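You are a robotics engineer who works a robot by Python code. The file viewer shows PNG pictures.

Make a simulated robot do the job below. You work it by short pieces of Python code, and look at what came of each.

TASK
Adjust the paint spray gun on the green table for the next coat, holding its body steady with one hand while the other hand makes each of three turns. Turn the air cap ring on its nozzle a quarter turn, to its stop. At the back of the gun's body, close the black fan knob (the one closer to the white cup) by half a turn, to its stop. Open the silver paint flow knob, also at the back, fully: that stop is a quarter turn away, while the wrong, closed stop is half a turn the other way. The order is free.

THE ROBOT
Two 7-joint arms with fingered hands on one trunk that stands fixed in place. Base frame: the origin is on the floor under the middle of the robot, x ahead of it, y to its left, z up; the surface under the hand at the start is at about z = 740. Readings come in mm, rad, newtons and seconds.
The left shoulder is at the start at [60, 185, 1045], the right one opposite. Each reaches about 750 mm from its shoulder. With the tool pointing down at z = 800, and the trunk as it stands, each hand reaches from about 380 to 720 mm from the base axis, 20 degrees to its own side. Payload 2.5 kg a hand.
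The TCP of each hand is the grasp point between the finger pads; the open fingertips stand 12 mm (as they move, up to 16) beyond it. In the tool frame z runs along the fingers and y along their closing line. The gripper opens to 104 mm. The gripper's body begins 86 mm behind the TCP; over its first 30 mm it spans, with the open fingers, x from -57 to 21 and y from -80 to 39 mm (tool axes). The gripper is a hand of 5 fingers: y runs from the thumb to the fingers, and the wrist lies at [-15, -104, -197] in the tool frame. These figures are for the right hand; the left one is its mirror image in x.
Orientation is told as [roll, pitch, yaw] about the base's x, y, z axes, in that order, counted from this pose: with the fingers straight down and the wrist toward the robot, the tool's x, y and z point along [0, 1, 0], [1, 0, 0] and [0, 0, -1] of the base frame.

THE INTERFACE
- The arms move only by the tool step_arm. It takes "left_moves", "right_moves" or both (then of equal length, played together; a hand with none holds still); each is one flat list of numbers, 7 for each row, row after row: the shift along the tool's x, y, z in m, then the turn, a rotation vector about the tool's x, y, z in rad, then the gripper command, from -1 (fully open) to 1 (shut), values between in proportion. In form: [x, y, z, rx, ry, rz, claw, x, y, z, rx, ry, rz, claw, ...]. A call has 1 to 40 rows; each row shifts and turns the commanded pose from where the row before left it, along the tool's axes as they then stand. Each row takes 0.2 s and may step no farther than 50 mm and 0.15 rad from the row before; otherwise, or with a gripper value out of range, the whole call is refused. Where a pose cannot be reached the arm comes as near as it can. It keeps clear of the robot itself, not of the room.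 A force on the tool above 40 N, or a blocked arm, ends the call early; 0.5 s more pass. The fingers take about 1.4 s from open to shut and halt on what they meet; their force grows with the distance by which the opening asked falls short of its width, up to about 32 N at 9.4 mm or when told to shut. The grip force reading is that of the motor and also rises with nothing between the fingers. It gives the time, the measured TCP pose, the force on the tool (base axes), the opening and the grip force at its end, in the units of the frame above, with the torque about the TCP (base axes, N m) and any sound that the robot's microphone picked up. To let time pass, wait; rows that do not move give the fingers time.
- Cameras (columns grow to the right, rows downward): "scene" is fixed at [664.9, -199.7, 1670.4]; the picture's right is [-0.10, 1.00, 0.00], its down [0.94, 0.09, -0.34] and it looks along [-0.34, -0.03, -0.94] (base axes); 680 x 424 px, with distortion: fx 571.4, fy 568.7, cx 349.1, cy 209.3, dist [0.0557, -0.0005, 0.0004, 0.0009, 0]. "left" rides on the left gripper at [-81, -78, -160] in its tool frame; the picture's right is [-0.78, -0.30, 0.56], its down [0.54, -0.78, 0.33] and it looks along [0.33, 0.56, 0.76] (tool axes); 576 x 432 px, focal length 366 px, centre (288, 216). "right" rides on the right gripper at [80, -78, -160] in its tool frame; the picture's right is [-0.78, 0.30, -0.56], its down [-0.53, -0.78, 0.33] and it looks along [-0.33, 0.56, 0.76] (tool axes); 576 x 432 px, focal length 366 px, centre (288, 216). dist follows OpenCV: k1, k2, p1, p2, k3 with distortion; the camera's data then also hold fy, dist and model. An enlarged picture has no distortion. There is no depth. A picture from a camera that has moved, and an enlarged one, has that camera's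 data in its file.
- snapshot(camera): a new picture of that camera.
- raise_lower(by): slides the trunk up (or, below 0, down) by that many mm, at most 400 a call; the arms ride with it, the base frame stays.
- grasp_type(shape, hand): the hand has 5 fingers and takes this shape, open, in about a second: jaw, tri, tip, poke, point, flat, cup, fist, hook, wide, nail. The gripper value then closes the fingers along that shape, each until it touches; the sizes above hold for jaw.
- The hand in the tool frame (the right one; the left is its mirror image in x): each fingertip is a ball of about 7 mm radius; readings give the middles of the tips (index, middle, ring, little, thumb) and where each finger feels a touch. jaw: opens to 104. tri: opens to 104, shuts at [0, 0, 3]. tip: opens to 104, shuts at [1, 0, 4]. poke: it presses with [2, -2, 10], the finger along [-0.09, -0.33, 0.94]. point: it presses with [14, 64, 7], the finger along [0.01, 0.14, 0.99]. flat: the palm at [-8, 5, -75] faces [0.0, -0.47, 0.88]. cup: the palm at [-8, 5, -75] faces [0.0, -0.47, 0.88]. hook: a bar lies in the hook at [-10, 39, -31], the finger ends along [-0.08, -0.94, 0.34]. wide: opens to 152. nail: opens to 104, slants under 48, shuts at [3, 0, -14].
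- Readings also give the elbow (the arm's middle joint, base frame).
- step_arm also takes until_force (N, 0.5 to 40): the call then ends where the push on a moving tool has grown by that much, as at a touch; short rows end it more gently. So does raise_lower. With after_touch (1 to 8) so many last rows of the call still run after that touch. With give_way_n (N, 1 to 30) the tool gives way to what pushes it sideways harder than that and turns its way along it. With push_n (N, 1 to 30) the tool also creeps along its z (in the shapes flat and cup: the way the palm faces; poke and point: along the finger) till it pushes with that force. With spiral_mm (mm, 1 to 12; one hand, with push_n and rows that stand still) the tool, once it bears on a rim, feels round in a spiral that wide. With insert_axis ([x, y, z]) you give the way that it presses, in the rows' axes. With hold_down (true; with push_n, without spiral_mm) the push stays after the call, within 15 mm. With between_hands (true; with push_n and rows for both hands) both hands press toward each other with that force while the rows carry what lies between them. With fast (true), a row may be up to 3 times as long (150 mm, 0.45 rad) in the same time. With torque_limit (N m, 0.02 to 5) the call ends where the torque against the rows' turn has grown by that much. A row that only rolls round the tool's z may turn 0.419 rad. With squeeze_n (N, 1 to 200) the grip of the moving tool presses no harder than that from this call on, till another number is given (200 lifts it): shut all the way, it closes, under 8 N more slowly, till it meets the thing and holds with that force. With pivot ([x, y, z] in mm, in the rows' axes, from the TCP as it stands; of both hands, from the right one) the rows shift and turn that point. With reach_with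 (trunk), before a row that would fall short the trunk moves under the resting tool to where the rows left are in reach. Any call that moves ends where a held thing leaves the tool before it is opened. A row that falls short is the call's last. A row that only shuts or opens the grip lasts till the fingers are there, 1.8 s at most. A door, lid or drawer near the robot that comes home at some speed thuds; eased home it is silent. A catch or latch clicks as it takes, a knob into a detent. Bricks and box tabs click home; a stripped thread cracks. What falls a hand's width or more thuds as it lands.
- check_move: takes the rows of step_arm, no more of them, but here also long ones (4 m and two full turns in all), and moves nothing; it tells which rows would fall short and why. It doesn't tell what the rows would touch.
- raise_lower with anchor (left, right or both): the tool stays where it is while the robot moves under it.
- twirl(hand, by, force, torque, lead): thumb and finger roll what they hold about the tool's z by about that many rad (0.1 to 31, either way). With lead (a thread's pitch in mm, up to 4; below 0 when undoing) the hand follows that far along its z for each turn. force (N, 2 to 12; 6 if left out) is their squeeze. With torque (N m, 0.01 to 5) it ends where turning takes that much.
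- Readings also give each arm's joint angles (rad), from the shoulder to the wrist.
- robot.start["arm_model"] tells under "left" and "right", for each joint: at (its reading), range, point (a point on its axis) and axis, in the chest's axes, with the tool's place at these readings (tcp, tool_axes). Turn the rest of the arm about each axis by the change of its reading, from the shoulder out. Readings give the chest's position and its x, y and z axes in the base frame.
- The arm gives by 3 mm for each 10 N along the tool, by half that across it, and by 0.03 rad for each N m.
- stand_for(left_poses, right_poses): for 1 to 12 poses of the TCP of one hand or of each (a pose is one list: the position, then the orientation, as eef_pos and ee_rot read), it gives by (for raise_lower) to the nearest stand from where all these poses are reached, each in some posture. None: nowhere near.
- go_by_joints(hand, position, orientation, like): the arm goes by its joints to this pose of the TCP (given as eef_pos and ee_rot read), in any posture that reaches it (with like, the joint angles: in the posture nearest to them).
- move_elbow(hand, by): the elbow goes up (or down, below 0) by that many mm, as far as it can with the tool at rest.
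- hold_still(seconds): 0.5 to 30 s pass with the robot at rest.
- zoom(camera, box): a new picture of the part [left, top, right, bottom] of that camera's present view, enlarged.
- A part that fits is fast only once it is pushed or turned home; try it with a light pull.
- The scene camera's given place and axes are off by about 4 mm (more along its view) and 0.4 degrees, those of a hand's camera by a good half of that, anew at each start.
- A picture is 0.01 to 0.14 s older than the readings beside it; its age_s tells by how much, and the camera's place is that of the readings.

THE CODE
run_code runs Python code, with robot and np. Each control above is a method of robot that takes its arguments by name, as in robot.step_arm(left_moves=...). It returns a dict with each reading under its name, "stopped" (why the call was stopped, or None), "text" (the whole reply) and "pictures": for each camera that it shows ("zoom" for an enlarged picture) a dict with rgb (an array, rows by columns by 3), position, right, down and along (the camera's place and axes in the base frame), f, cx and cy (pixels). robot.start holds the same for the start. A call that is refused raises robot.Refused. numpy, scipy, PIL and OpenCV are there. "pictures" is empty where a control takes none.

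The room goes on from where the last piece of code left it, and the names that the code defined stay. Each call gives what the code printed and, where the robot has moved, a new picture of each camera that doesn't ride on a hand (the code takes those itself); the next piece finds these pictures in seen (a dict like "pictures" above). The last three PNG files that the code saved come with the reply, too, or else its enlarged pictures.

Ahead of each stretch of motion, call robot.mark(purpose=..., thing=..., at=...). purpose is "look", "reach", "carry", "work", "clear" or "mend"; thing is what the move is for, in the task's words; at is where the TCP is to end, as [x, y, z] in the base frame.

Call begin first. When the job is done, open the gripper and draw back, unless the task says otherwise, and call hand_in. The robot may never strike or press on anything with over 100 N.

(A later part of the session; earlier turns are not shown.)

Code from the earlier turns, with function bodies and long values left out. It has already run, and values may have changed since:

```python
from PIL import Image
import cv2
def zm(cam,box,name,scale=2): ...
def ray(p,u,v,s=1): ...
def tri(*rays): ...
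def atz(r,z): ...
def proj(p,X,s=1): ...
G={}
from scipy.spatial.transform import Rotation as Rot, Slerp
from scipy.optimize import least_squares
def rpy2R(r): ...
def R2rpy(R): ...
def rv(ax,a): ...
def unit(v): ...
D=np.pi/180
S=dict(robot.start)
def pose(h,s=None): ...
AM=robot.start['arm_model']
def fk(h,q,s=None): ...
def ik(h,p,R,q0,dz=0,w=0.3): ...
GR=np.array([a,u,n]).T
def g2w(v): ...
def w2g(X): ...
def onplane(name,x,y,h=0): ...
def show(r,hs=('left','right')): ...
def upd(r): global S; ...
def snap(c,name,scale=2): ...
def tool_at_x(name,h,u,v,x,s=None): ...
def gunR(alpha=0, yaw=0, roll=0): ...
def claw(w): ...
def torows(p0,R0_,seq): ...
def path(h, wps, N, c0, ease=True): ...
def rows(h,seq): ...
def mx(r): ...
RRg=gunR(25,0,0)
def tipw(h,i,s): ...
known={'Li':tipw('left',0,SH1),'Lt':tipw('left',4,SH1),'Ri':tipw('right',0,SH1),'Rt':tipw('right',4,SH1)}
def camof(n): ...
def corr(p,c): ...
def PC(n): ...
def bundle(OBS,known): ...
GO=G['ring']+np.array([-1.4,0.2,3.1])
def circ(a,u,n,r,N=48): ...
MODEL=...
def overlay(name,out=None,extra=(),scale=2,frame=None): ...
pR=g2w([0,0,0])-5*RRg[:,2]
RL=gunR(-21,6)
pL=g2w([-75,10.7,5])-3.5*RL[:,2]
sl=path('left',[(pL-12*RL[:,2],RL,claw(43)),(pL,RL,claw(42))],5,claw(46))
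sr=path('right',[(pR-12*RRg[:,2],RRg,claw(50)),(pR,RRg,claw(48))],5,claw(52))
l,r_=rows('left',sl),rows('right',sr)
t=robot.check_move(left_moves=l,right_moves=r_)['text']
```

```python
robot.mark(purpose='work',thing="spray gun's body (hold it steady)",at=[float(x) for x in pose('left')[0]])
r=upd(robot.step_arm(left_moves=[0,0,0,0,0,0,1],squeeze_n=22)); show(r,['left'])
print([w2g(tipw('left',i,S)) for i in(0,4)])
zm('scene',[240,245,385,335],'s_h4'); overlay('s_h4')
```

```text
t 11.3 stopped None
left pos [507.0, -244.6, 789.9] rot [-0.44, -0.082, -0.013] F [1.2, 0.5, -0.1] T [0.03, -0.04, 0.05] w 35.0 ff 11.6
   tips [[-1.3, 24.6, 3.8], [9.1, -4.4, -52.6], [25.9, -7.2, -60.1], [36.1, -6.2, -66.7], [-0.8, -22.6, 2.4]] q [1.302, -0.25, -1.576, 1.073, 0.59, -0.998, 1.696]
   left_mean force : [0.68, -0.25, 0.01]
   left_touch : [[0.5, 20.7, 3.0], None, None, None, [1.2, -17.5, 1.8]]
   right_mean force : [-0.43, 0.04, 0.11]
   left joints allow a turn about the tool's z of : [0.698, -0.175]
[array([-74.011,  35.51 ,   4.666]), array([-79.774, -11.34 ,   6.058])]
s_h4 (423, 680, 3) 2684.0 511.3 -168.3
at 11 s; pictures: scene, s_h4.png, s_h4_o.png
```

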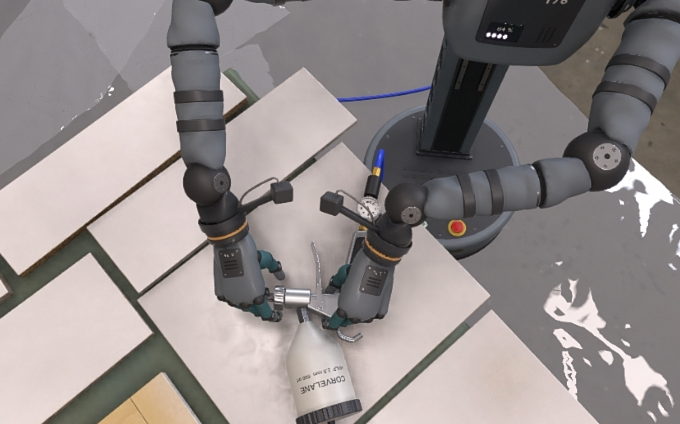

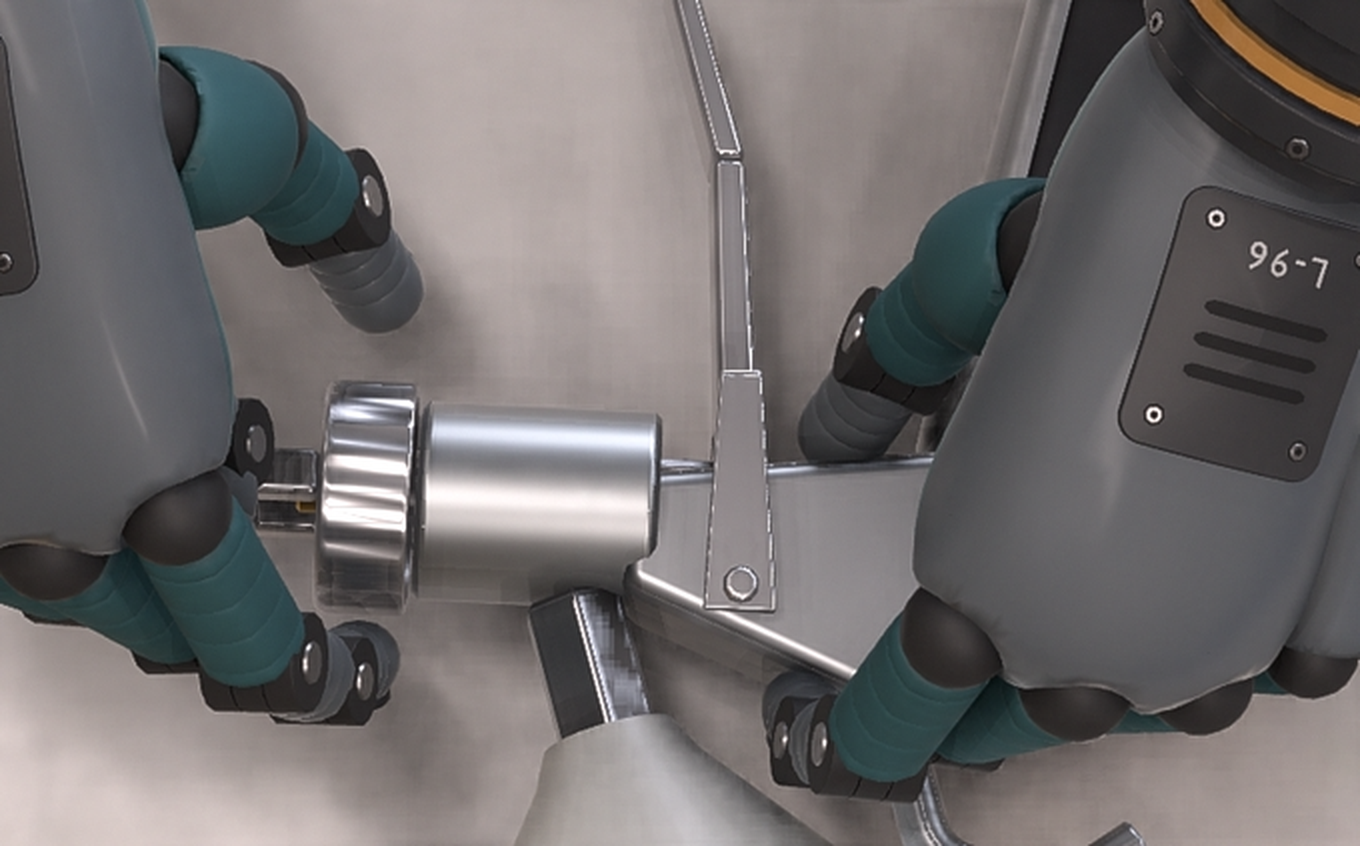

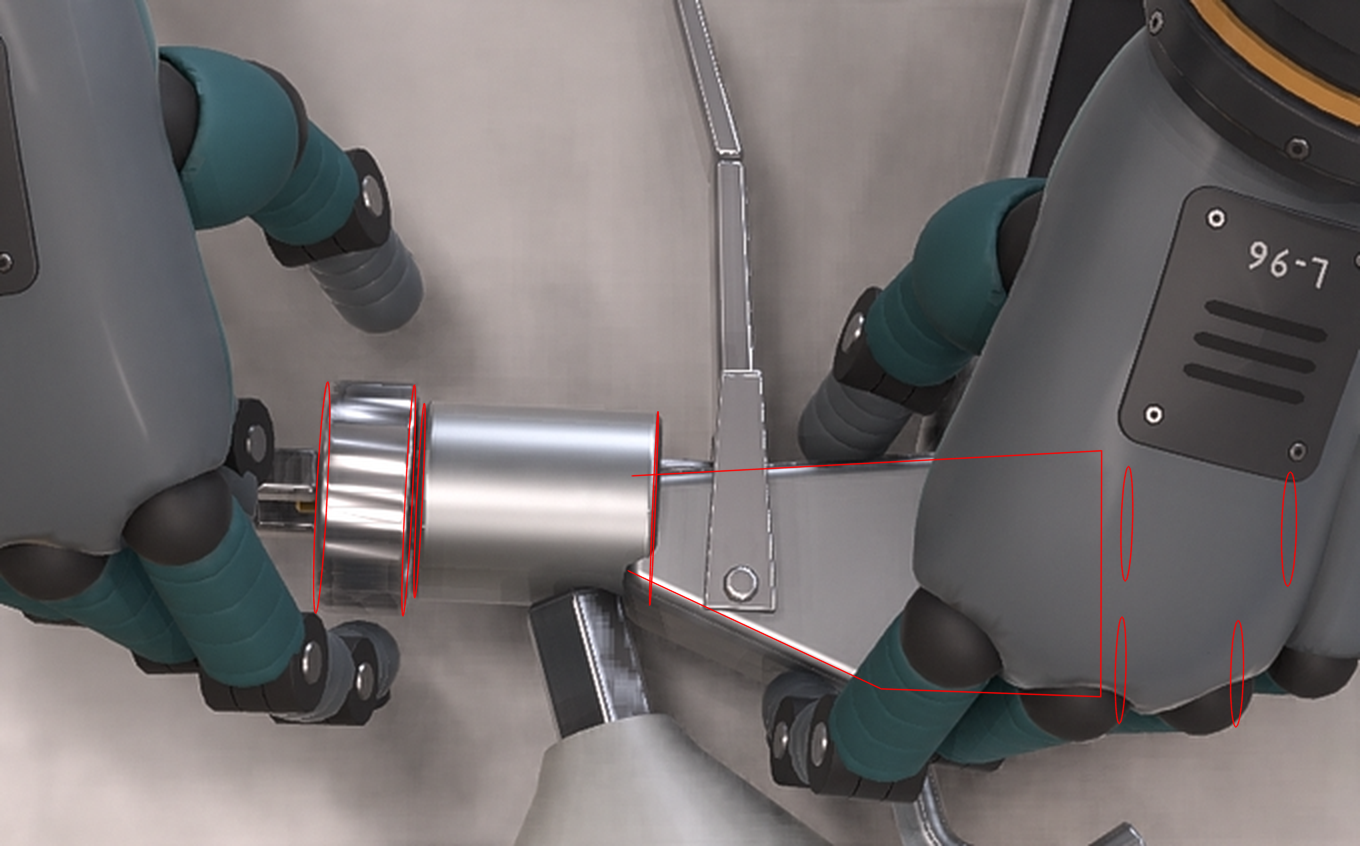

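```python
p,R=pose('right'); d=R.T@(GR@np.array([2.5,2.8,-1.5]))/1000
robot.mark(purpose='reach',thing="air cap ring",at=[float(x) for x in pR])
r=upd(robot.step_arm(right_moves=[*map(float,d),0,0,0,claw(45), 0,0,0,0,0,0,1],squeeze_n=16)); show(r)
print([w2g(tipw('right',i,S)) for i in(0,4)])
def about(h,c,ax,ang,N,cl):
    p,R=pose(h); return [(c+rv(ax,ang*k/N)@(p-c),rv(ax,ang*k/N)@R,cl) for k in range(1,N+1)]
for ang in(45,-55):
    print(ang,robot.check_move(right_moves=rows('right',about('right',GO,-GR[:,0],ang*D,11,1)))['text'])
q=snap('left','left4');q=snap('right','right4')
```

```text
t 12.8 stopped None
left pos [507.1, -246.4, 790.0] rot [-0.44, -0.084, -0.015] F [2.2, -1.6, -0.1] T [0.01, -0.01, -0.06] w 32.3 ff 21.0
   tips [[0.6, 24.1, 4.4], [8.7, -2.3, -59.0], [25.4, -3.8, -64.8], [37.3, -6.1, -71.0], [0.5, -21.7, 3.6]] q [1.302, -0.25, -1.576, 1.073, 0.588, -0.997, 1.696]
right pos [502.9, -327.4, 791.7] rot [0.354, -0.086, 0.095] F [0.1, -0.9, -0.2] T [-0.01, -0.03, -0.01] w 34.3 ff 15.9
   tips [[1.2, 23.6, 4.5], [-9.4, -3.9, -51.9], [-25.0, -6.9, -60.0], [-36.0, -8.3, -65.5], [1.6, -23.0, 3.2]] q [-1.063, 1.937, 0.567, 1.506, 2.503, -0.375, -0.401]
   left_touch : [[1.7, 20.8, 3.1], None, None, None, [1.1, -18.5, 2.1]]
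   right_touch : [[1.0, 19.7, 3.4], None, None, None, [0.3, -18.6, 3.5]]
   right joints allow a turn about the tool's z of : [0.524, 0.0]
[array([-0.155, 23.626,  0.112]), array([  0.268, -22.981,   1.116])]
45 right hand would fall short: row 8, 9, 10, 11 (row 8: joint 1, 5 at its end (1 is at the shoulder); short by 1.0 mm and 0.07 rad; no clear posture reaches the last pose from here; it does with the tool turned by [-0.052, -0.244, -0.07] rad about the base axes; with reach_with the robot looks for a place from which the rows are in reach)
right fingertips at the last pose, as now bent (base frame): [[521.0, -326.0, 773.0], [532.0, -354.0, 829.0], [531.0, -372.0, 833.0], [531.0, -384.0, 834.0], [485.0, -327.0, 804.0]]
-55 right hand would fall short: row 4, 5, 6, 7, 8, 9, 10, 11 (row 4: joint 1, 5 at its end (1 is at the shoulder); short by 1.0 mm and 0.087 rad; another posture of the arm reaches the last pose; with reach_with the robot looks for a place from which the rows are in reach)
right fingertips at the last pose, as now bent (base frame): [[514.0, -324.0, 809.0], [463.0, -361.0, 811.0], [462.0, -379.0, 810.0], [463.0, -391.0, 810.0], [490.0, -330.0, 769.0]]
at 13 s; pictures: scene, left4.png, right4.png
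```

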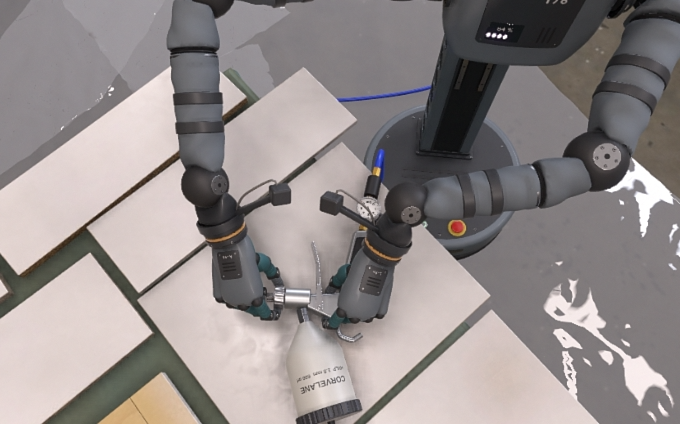

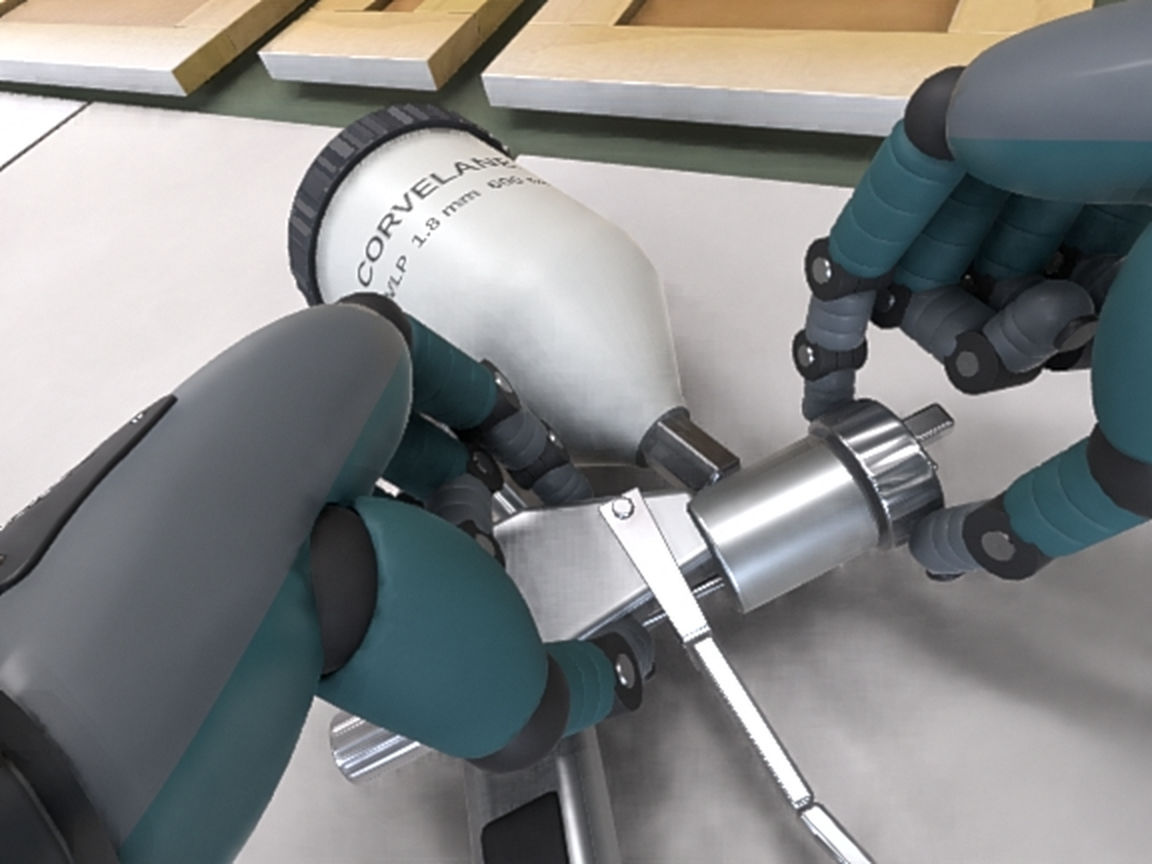

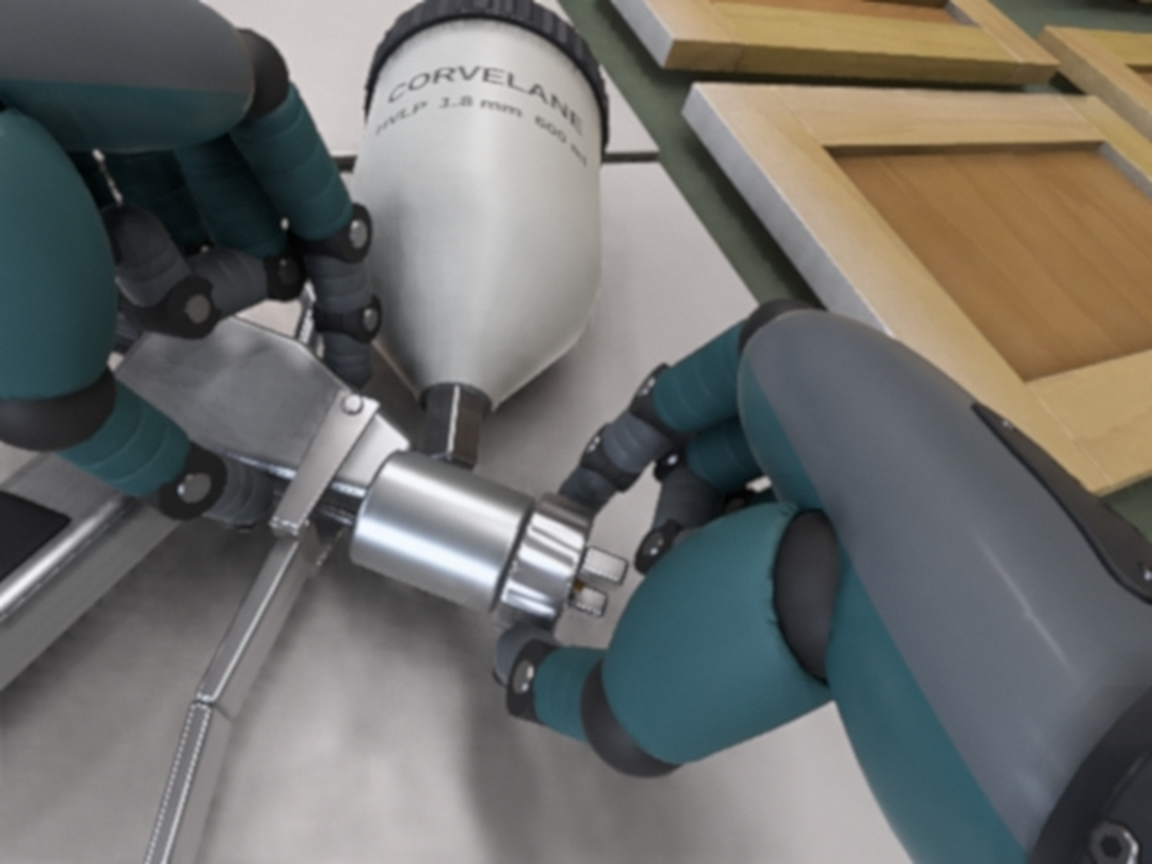

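```python
p,R=pose('right'); q=np.array(S['right_joint angles']); print(S['right_elbow'],S['chest position'])
lo,hi=np.array(AM['right']['range']).T
def ike(h,p,R,q0,ez):
    lo,hi=np.array(AM[h]['range']).T
    def f(q):
        a,b,pts=fk(h,q); return np.r_[a-p,300*Rot.from_matrix(b@R.T).as_rotvec(),0.3*(pts[3][2]-ez),0.1*(q-q0)]
    r=least_squares(f,np.clip(q0,lo+.02,hi-.02),bounds=(lo+.01,hi-.01)); return r.x,np.linalg.norm(r.fun[:6])
for ez in (1080,1040,1000,960,920):
    q,e=ike('right',p,R,q,ez); print(ez,q,round(e,1),fk('right',q)[2][3])
    for sg in (1,-1):
        q2=q.copy()
        for p2,R2,_ in about('right',GO,-GR[:,0],sg*45*D,9,1): q2,e=ik('right',p2,R2,q2)
        print('     ',sg,q2,round(e,1),fk('right',q2)[2][3],fk('right',q2)[2][5])
```

```text
[160.9, -434.1, 1081.4] [5.0, -2.4, 1046.5]
1080 [-1.1    1.939  0.603  1.485  2.514 -0.386 -0.418] 0.0 [ 165.092 -433.363 1080.   ]
      1 [-1.142  2.535  0.253  0.953  2.852 -1.093 -0.103] 39.6 [ 274.023 -335.357 1121.699] [ 500.957 -388.379 1016.192]
      -1 [-0.109  0.874  0.071  1.474  2.578 -0.557 -1.545] 0.0 [  62.349 -393.225  872.557] [ 310.412 -438.868  829.861]
1040 [-1.142  1.907  0.679  1.495  2.41  -0.403 -0.345] 1.8 [ 159.879 -436.252 1073.661]
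      1 [-1.142  2.535  0.253  0.953  2.852 -1.093 -0.103] 39.6 [ 274.023 -335.357 1121.699] [ 500.957 -388.379 1016.192]
      -1 [-0.109  0.874  0.071  1.474  2.578 -0.557 -1.545] 0.0 [  62.349 -393.225  872.557] [ 310.412 -438.868  829.861]
1000 [-1.142  1.894  0.688  1.507  2.379 -0.403 -0.324] 3.9 [ 156.878 -437.54  1072.42 ]
      1 [-1.142  2.535  0.253  0.953  2.852 -1.093 -0.103] 39.6 [ 274.023 -335.357 1121.699] [ 500.957 -388.379 1016.192]
      -1 [-0.109  0.874  0.071  1.474  2.578 -0.557 -1.545] 0.0 [  62.349 -393.225  872.557] [ 310.412 -438.868  829.861]
960 [-1.142  1.881  0.697  1.519  2.35  -0.403 -0.303] 5.9 [ 153.928 -438.76  1071.195]
      1 [-1.142  2.535  0.253  0.953  2.852 -1.093 -0.103] 39.6 [ 274.023 -335.357 1121.699] [ 500.957 -388.379 1016.192]
      -1 [-0.109  0.874  0.071  1.474  2.578 -0.557 -1.545] 0.0 [  62.349 -393.225  872.557] [ 310.412 -438.868  829.861]
920 [-1.142  1.868  0.705  1.53   2.323 -0.404 -0.284] 8.0 [ 151.023 -439.917 1069.985]
      1 [-1.142  2.535  0.253  0.953  2.852 -1.093 -0.103] 39.6 [ 274.023 -335.357 1121.699] [ 500.957 -388.379 1016.192]
      -1 [-0.109  0.874  0.071  1.474  2.578 -0.557 -1.545] 0.0 [  62.349 -393.225  872.557] [ 310.412 -438.868  829.861]
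at 13 s; pictures: none, as the robot has not moved
```

```python
def ringroll(s=None):
    R=GR.T@pose('right',s)[1]; y=R[:,1]; return -np.arctan2(y[2],y[1])/D
seq=about('right',GO,-GR[:,0],28*D,8,1); rr=rows('right',seq)
t=robot.check_move(right_moves=rr)['text']; print(t.split('\n')[0],ringroll())
if t.startswith('every row'):
    robot.mark(purpose='work',thing="air cap ring",at=[float(x) for x in seq[-1][0]])
    r=upd(robot.step_arm(right_moves=rr,torque_limit=0.22)); show(r); print(ringroll())
    q=snap('left','left5');q=snap('right','right5'); zm('scene',[240,245,385,335],'s_h5')
```

```text
every row is in reach -0.421126966901747
t 14.1 stopped stopped in row 4 (right hand): the torque grew by the amount asked; the commanded pose is now the measured one
left pos [506.7, -245.6, 789.7] rot [-0.438, -0.082, -0.013] F [0.9, 0.3, -0.5] T [-0.04, 0.01, 0.05] w 31.7 ff 22.5
   tips [[-1.3, 23.5, 3.8], [8.7, -2.3, -59.0], [25.4, -3.8, -64.8], [37.3, -6.1, -71.0], [-0.3, -21.7, 3.0]] q [1.302, -0.251, -1.576, 1.073, 0.588, -1.0, 1.696]
right pos [503.2, -328.3, 791.3] rot [0.36, 0.063, 0.075] F [-0.9, -1.2, 1.1] T [0.03, -0.1, -0.02] w 32.4 ff 16.5
   tips [[1.0, 22.0, 3.0], [-9.2, -3.4, -58.7], [-25.0, -3.7, -65.3], [-36.6, -5.1, -70.2], [0.5, -23.5, 2.9]] q [-1.056, 2.061, 0.524, 1.4, 2.524, -0.511, -0.279]
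   left_touch : [[-0.4, 20.2, 3.4], None, None, None, [-0.4, -17.5, 2.2]]
   right_touch : [[1.2, 19.0, 2.7], None, None, None, [0.0, -18.9, 3.4]]
   right joints allow a turn about the tool's z of : [0.698, -0.175]
   stopped in row 4 (right hand) : the torque grew by the amount asked; the commanded pose is now the measured one
8.182900486187531
s_h5 (423, 680, 3) 2684.0 511.3 -168.3
at 14 s; pictures: scene, left5.png, right5.png, s_h5.png
```

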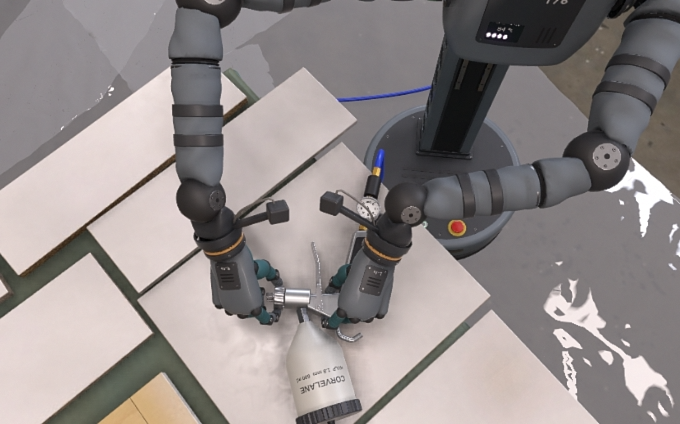

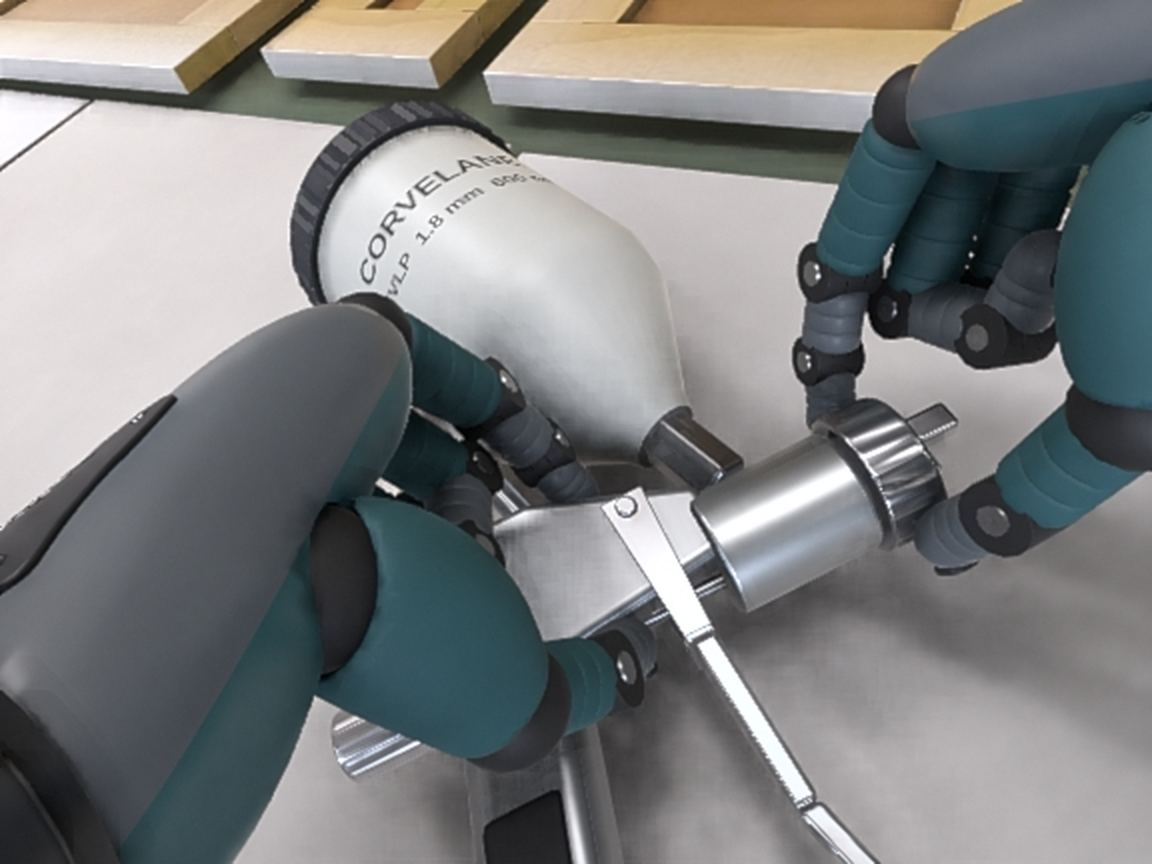

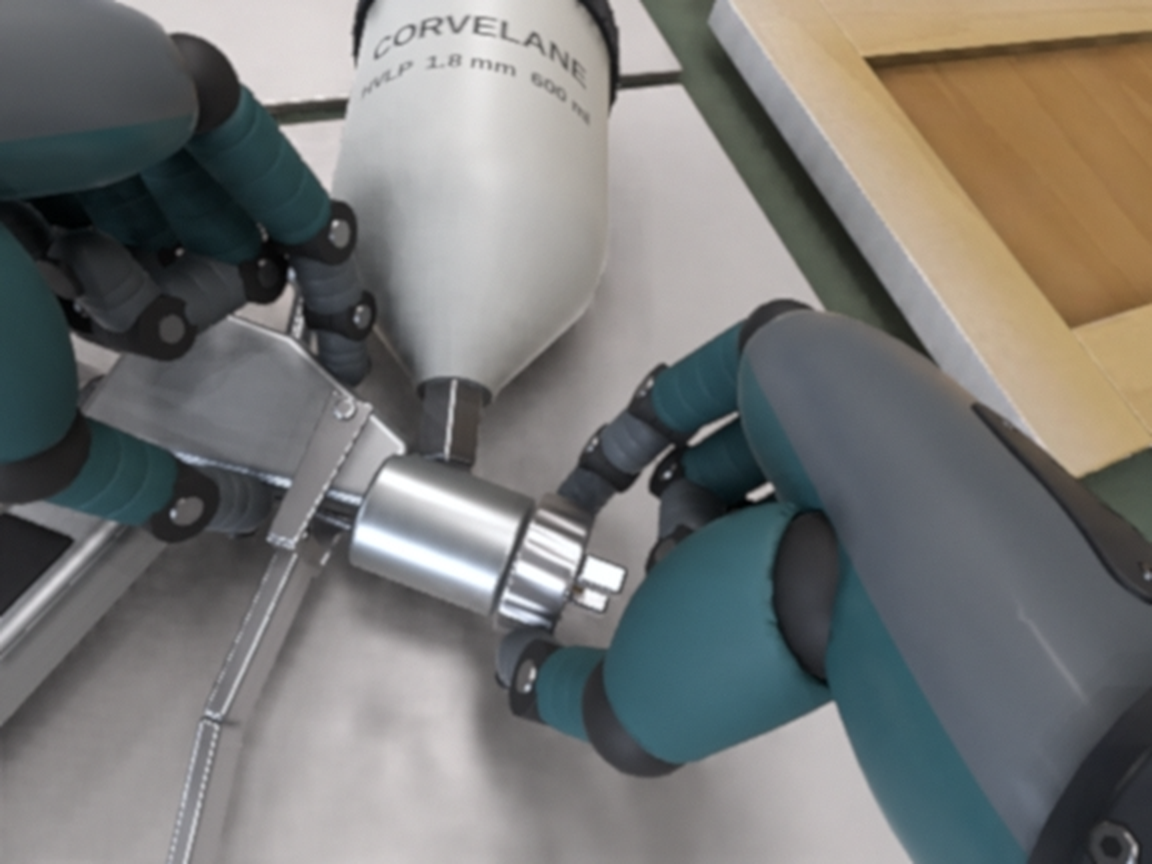

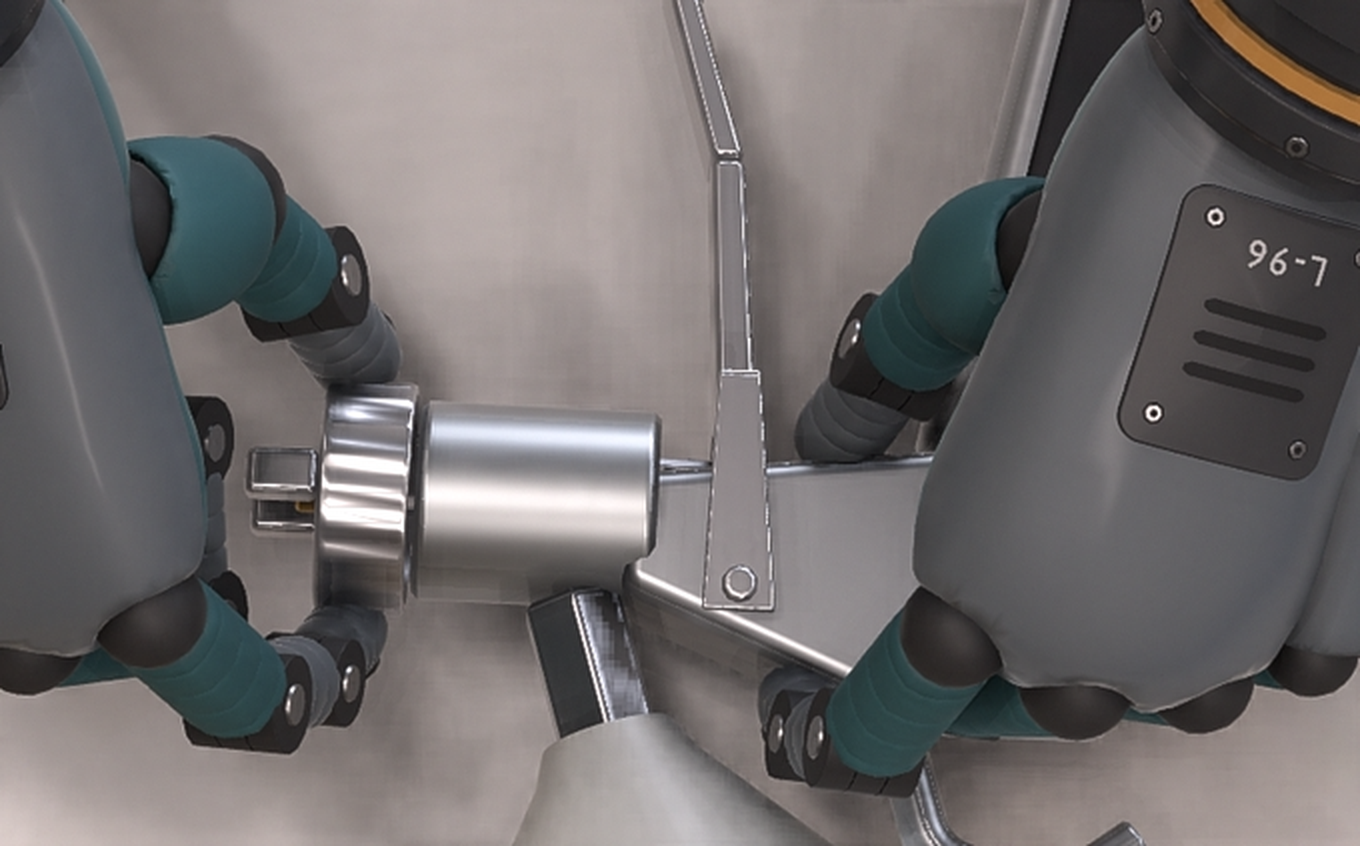

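```python
def stroke(ang,dal,N,cl=1,tipz=3.2,prof=1):
    p,R=pose('right'); c=p+tipz*R[:,2]; out=[]
    for k in range(1,N+1):
        Rk=rv(R[:,1],dal*D*min(1,prof*k/N)); pk=c+Rk@(p-c); Q=rv(-GR[:,0],ang*D*k/N)
        out.append((GO+Q@(pk-GO),Q@Rk@R,cl))
    return out
for dal in(-10,0,5,10,15):
    for N in(14,28):
        seq=stroke(-56,dal,N); print(dal,N,robot.check_move(right_moves=rows('right',seq))['text'].split('\n')[0][:230])
q=np.array(S['right_joint angles'])
for p2,R2,_ in stroke(-56,0,14): q,e=ik('right',p2,R2,q); print(q,round(e,1),fk('right',q)[2][3],fk('right',q)[2][5])
```

```text
-10 14 right hand would fall short: row 7, 8, 9, 10, 11, 12, 13, 14 (row 7: joint 1, 5 at its end (1 is at the shoulder); short by 2.0 mm and 0.07 rad; another posture of the arm reaches the last pose; with reach_with the robot looks for
-10 28 every row is in reach
0 14 right hand would fall short: row 6, 7, 8, 9, 10, 11, 12, 13, 14 (row 6: joint 1, 5 at its end (1 is at the shoulder); short by 2.0 mm and 0.07 rad; another posture of the arm reaches the last pose; with reach_with the robot looks 
0 28 every row is in reach
5 14 right hand would fall short: row 6, 7, 8, 9, 10, 11, 12, 13, 14 (row 6: joint 1, 5 at its end (1 is at the shoulder); short by 1.0 mm and 0.052 rad; another posture of the arm reaches the last pose; with reach_with the robot looks
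5 28 every row is in reach
10 14 right hand would fall short: row 5, 6, 7, 8, 9, 10, 11, 12, 13, 14 (row 5: joint 1, 5 at its end (1 is at the shoulder); short by 2.0 mm and 0.07 rad; another posture of the arm reaches the last pose; with reach_with the robot loo
10 28 every row is in reach
15 14 right hand would fall short: row 5, 6, 7, 8, 9, 10, 11, 12, 13, 14 (row 5: joint 1, 5 at its end (1 is at the shoulder); short by 1.0 mm and 0.07 rad; another posture of the arm reaches the last pose; with reach_with the robot loo
15 28 every row is in reach
[-1.081  2.002  0.563  1.432  2.525 -0.454 -0.349] 0.0 [ 177.908 -425.899 1088.717] [ 404.384 -420.096  969.904]
[-1.1    1.943  0.599  1.476  2.523 -0.395 -0.413] 0.0 [ 166.115 -432.515 1080.527] [ 392.618 -421.741  962.112]
[-1.142  1.885  0.655  1.513  2.543 -0.342 -0.502] 0.0 [ 154.685 -438.143 1071.037] [ 381.429 -423.407  953.516]
[-1.142  1.854  0.634  1.542  2.729 -0.281 -0.73 ] 0.0 [ 147.258 -441.078 1067.377] [ 370.876 -425.079  944.165]
[-1.142  1.808  0.637  1.587  2.852 -0.233 -0.908] 4.8 [ 136.516 -444.771 1062.51 ] [ 359.381 -424.514  938.566]
[-1.142  1.749  0.662  1.643  2.852 -0.193 -0.971] 14.4 [ 122.855 -448.621 1056.609] [ 347.638 -422.272  937.361]
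[-1.142  1.695  0.686  1.692  2.852 -0.164 -1.029] 25.1 [ 110.013 -451.431 1051.076] [ 336.963 -420.356  937.19 ]
[-1.142  1.645  0.709  1.736  2.852 -0.143 -1.083] 36.8 [  97.919 -453.386 1045.881] [ 327.195 -418.874  937.792]
[-1.142  1.597  0.731  1.776  2.852 -0.129 -1.133] 49.1 [  86.469 -454.633 1040.978] [ 318.155 -417.852  938.948]
[-0.062  1.151 -0.142  1.566  2.512 -0.364 -1.168] 0.0 [  74.263 -430.402  932.411] [ 323.455 -435.007  874.763]
[-0.099  1.058 -0.051  1.544  2.516 -0.416 -1.274] 0.0 [  68.195 -419.65   911.216] [ 318.567 -436.559  861.518]
[-0.111  0.967  0.019  1.515  2.522 -0.479 -1.376] 0.0 [  64.445 -407.367  891.717] [ 314.614 -438.061  847.957]
[-0.107  0.883  0.073  1.479  2.53  -0.548 -1.475] 0.0 [  63.074 -394.388  874.531] [ 311.62  -439.507  834.147]
[-0.093  0.807  0.118  1.436  2.543 -0.624 -1.57 ] 0.0 [  63.974 -381.463  859.896] [ 309.598 -440.888  820.154]
at 14 s; pictures: scene
```

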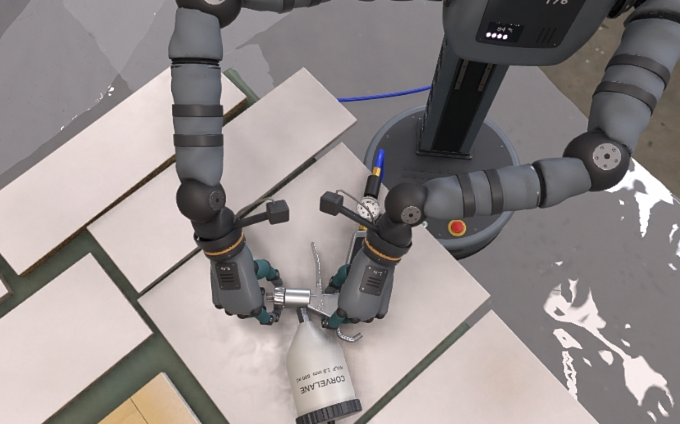

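```python
seq=stroke(-52,0,26); rr=rows('right',seq)
t=robot.check_move(right_moves=rr)['text']; print(t.split('\n')[0])
if t.startswith('every row'):
    robot.mark(purpose='work',thing="air cap ring",at=[float(x) for x in seq[-1][0]])
    r=upd(robot.step_arm(right_moves=rr,torque_limit=0.32,until_force=14)); show(r); print(ringroll(),r['right_elbow'])
    q=snap('left','left6');q=snap('right','right6'); zm('scene',[240,245,385,335],'s_h6')
```

```text
every row is in reach
t 19.8 stopped None
left pos [504.9, -246.7, 793.7] rot [-0.443, -0.081, -0.021] F [-7.1, 3.6, 5.7] T [-0.01, 0.1, -0.09] w 32.1 ff 22.2
   tips [[-4.1, 21.9, 4.3], [8.7, -2.3, -59.0], [25.4, -3.8, -64.8], [37.3, -6.1, -71.0], [-2.8, -23.8, 3.8]] q [1.306, -0.244, -1.571, 1.089, 0.597, -1.002, 1.693]
right pos [493.7, -328.5, 804.8] rot [0.308, -0.395, 0.109] F [7.5, -2.7, -5.0] T [-0.05, 0.02, 0.01] w 31.9 ff 16.2
   tips [[-0.8, 24.2, 3.6], [-9.2, -3.4, -58.7], [-25.0, -3.7, -65.3], [-36.6, -5.1, -70.2], [-1.0, -21.2, 1.9]] q [-1.159, 1.676, 0.71, 1.716, 2.831, -0.138, -1.035]
   left_touch : [[-2.8, 18.6, 4.0], None, None, None, [-2.2, -19.8, 2.6]]
   right_touch : [[0.4, 22.5, 4.0], None, None, None, [-0.8, -15.5, 3.2]]
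   right joints allow a turn about the tool's z of : [0.0, 0.0]
-18.125109566211442 [104.6, -453.5, 1049.0]
s_h6 (423, 680, 3) 2684.0 511.3 -168.3
at 20 s; pictures: scene, left6.png, right6.png, s_h6.png
```

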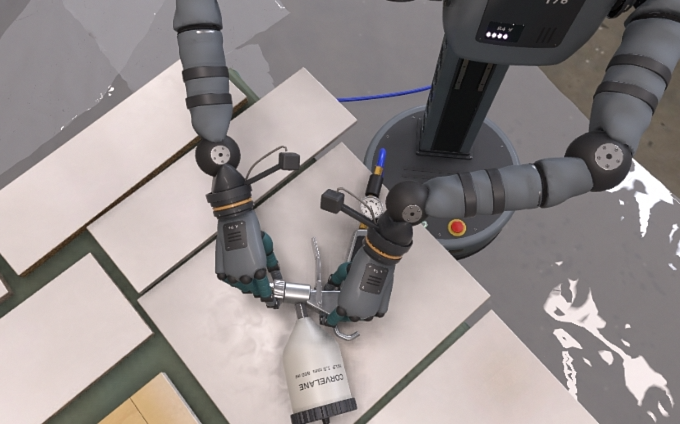

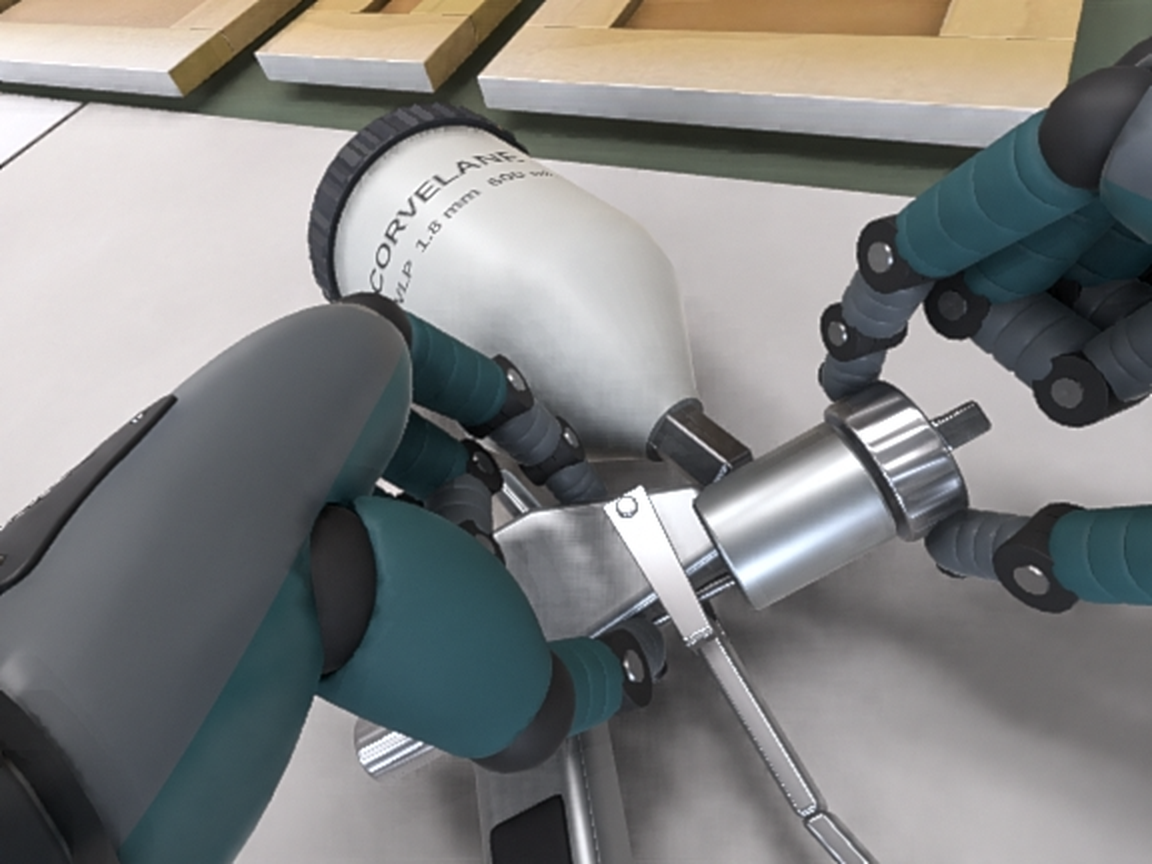

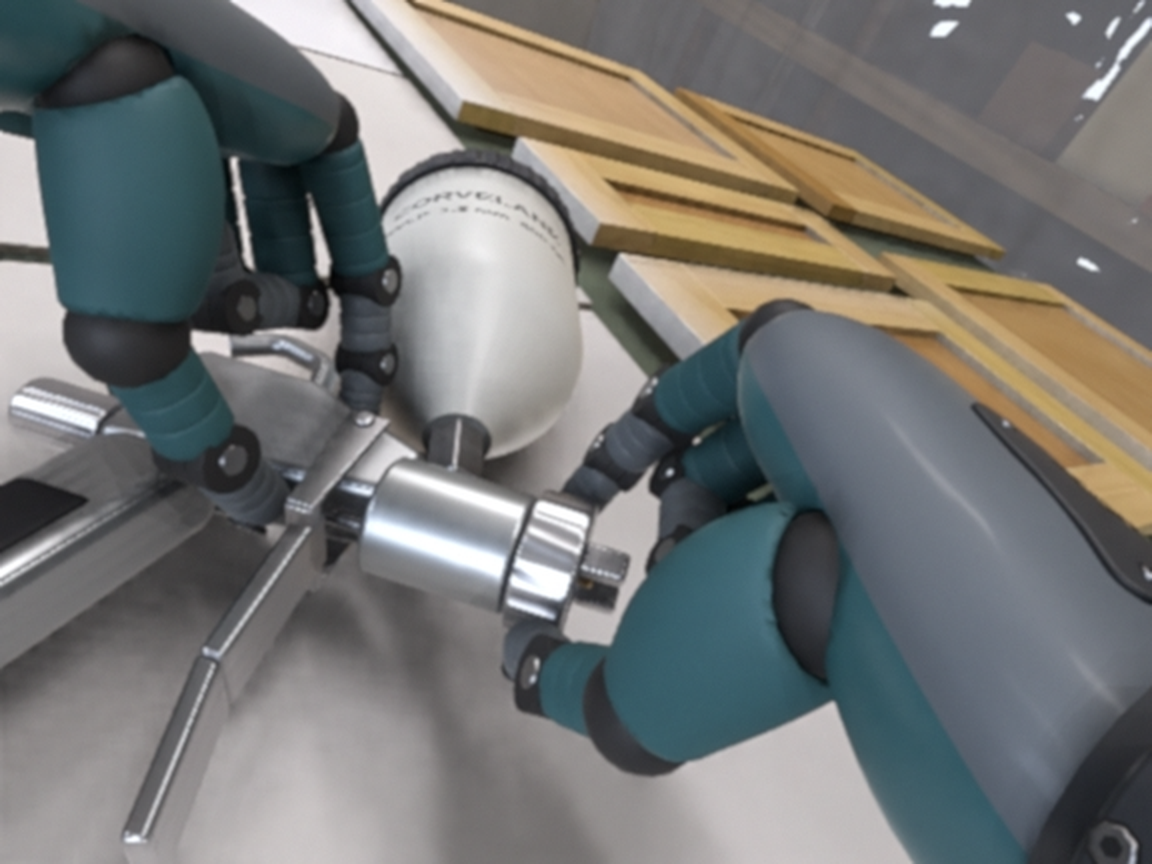

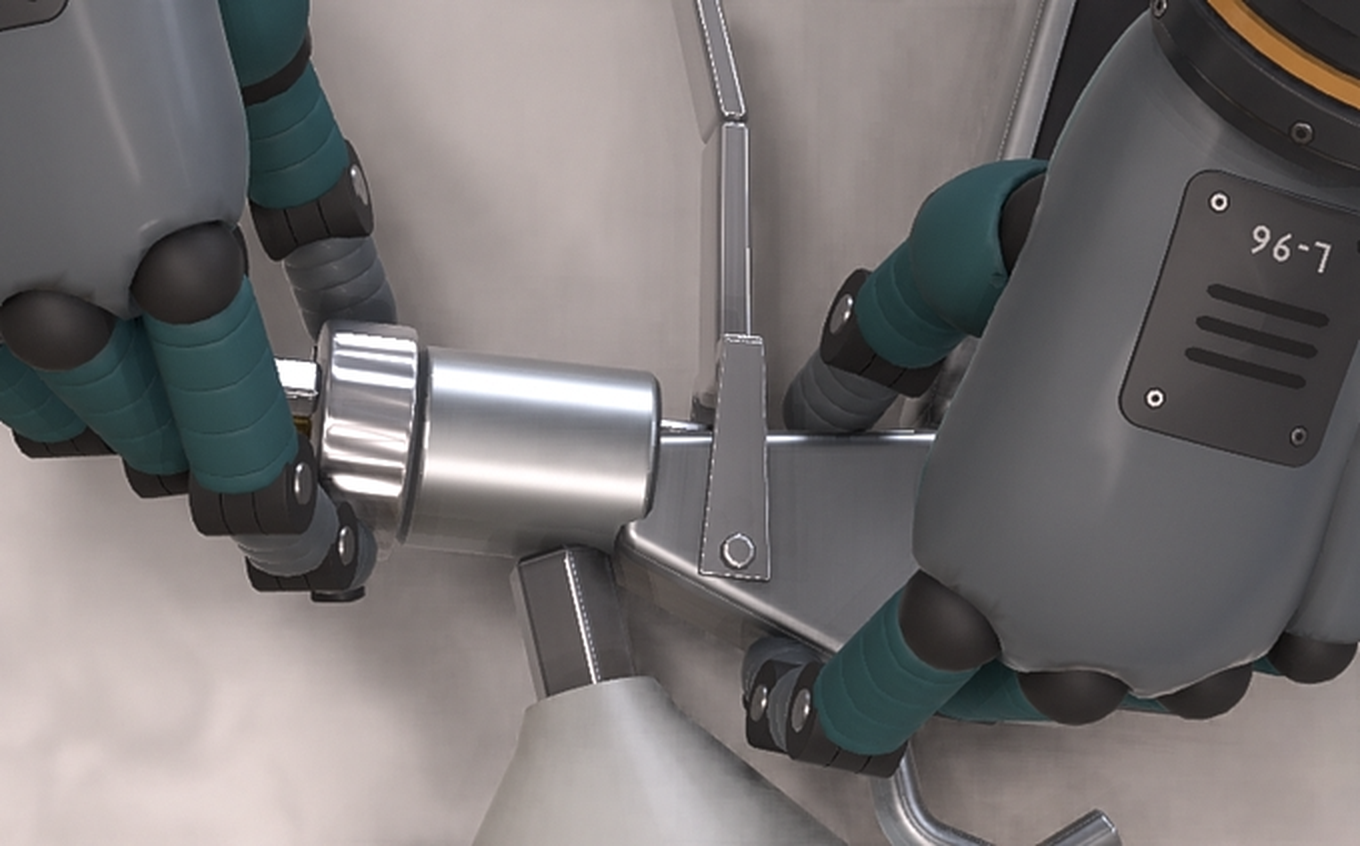

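```python
print(r['text'])
p,R=pose('right'); q0=np.array(S['right_joint angles'])
print(robot.check_move(right_moves=[0,0,0,0,0,0,1])['text'])
print([tipw('right',i,S) for i in (0,4)])
for ro in(25,35):
  for ez in(960,920):
    Rh=gunR(25,0,ro); ph=GO-50*Rh[:,2]
    q,e=ike('right',ph,Rh,np.array([.9,.6,-.1,.9,.8,-1.7,0]),ez); print(ro,ez,q,round(e,1),fk('right',q)[2][3])
```

```text
t: 19.8
left_eef_pos: [504.9, -246.7, 793.7]
left_ee_rot: [-0.443, -0.081, -0.021]
left_wrist_force: [-7.1, 3.6, 5.7]
left_torque: [-0.01, 0.1, -0.09]
left_gripper_width: 32.1
left_finger_force: 22.2
left_shape: tip
left_fingertips: [[-4.1, 21.9, 4.3], [8.7, -2.3, -59.0], [25.4, -3.8, -64.8], [37.3, -6.1, -71.0], [-2.8, -23.8, 3.8]]
left_touch: [[-2.8, 18.6, 4.0], -, -, -, [-2.2, -19.8, 2.6]]
left_joint angles: [1.306, -0.244, -1.571, 1.089, 0.597, -1.002, 1.693]
left_elbow: [308.3, 100.1, 978.8]
right_eef_pos: [493.7, -328.5, 804.8]
right_ee_rot: [0.308, -0.395, 0.109]
right_wrist_force: [7.5, -2.7, -5.0]
right_torque: [-0.05, 0.02, 0.01]
right_gripper_width: 31.9
right_finger_force: 16.2
right_shape: tip
right_fingertips: [[-0.8, 24.2, 3.6], [-9.2, -3.4, -58.7], [-25.0, -3.7, -65.3], [-36.6, -5.1, -70.2], [-1.0, -21.2, 1.9]]
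right_touch: [[0.4, 22.5, 4.0], -, -, -, [-0.8, -15.5, 3.2]]
right_joint angles: [-1.159, 1.676, 0.71, 1.716, 2.831, -0.138, -1.035]
right_elbow: [104.6, -453.5, 1049.0]
right joints allow a turn about the tool's z of: [0.0, 0.0]
trunk travel left (down, up): [-601.0, 249.0]
chest position: [4.7, -2.0, 1046.5]
chest axes: [[1.0, 0.0, -0.0039], [0.0, 1.0, 0.0028], [0.0039, -0.0028, 1.0]]
every row is in reach
right fingertips at the last pose, as now bent (base frame): [[515.0, -323.0, 813.0], [470.0, -355.0, 854.0], [471.0, -373.0, 856.0], [471.0, -386.0, 856.0], [472.0, -329.0, 797.0]]
[array([ 517.273, -325.589,  810.722]), array([ 475.098, -330.915,  794.691])]
25 960 [ 1.065  0.688 -0.274  0.905  0.967 -1.709 -0.038] 0.0 [ 255.943 -352.333  959.999]
25 920 [ 1.04   0.448  0.248  0.939  0.421 -1.878 -0.228] 2.9 [ 279.029 -306.33   940.474]
35 960 [ 1.251  0.443  0.14   0.558  0.313 -1.816 -0.225] 7.7 [ 297.86  -303.389  988.45 ]
35 920 [ 1.199  0.437  0.163  0.652  0.317 -1.852 -0.21 ] 12.3 [ 295.078 -302.157  975.974]
at 20 s; pictures: scene
```

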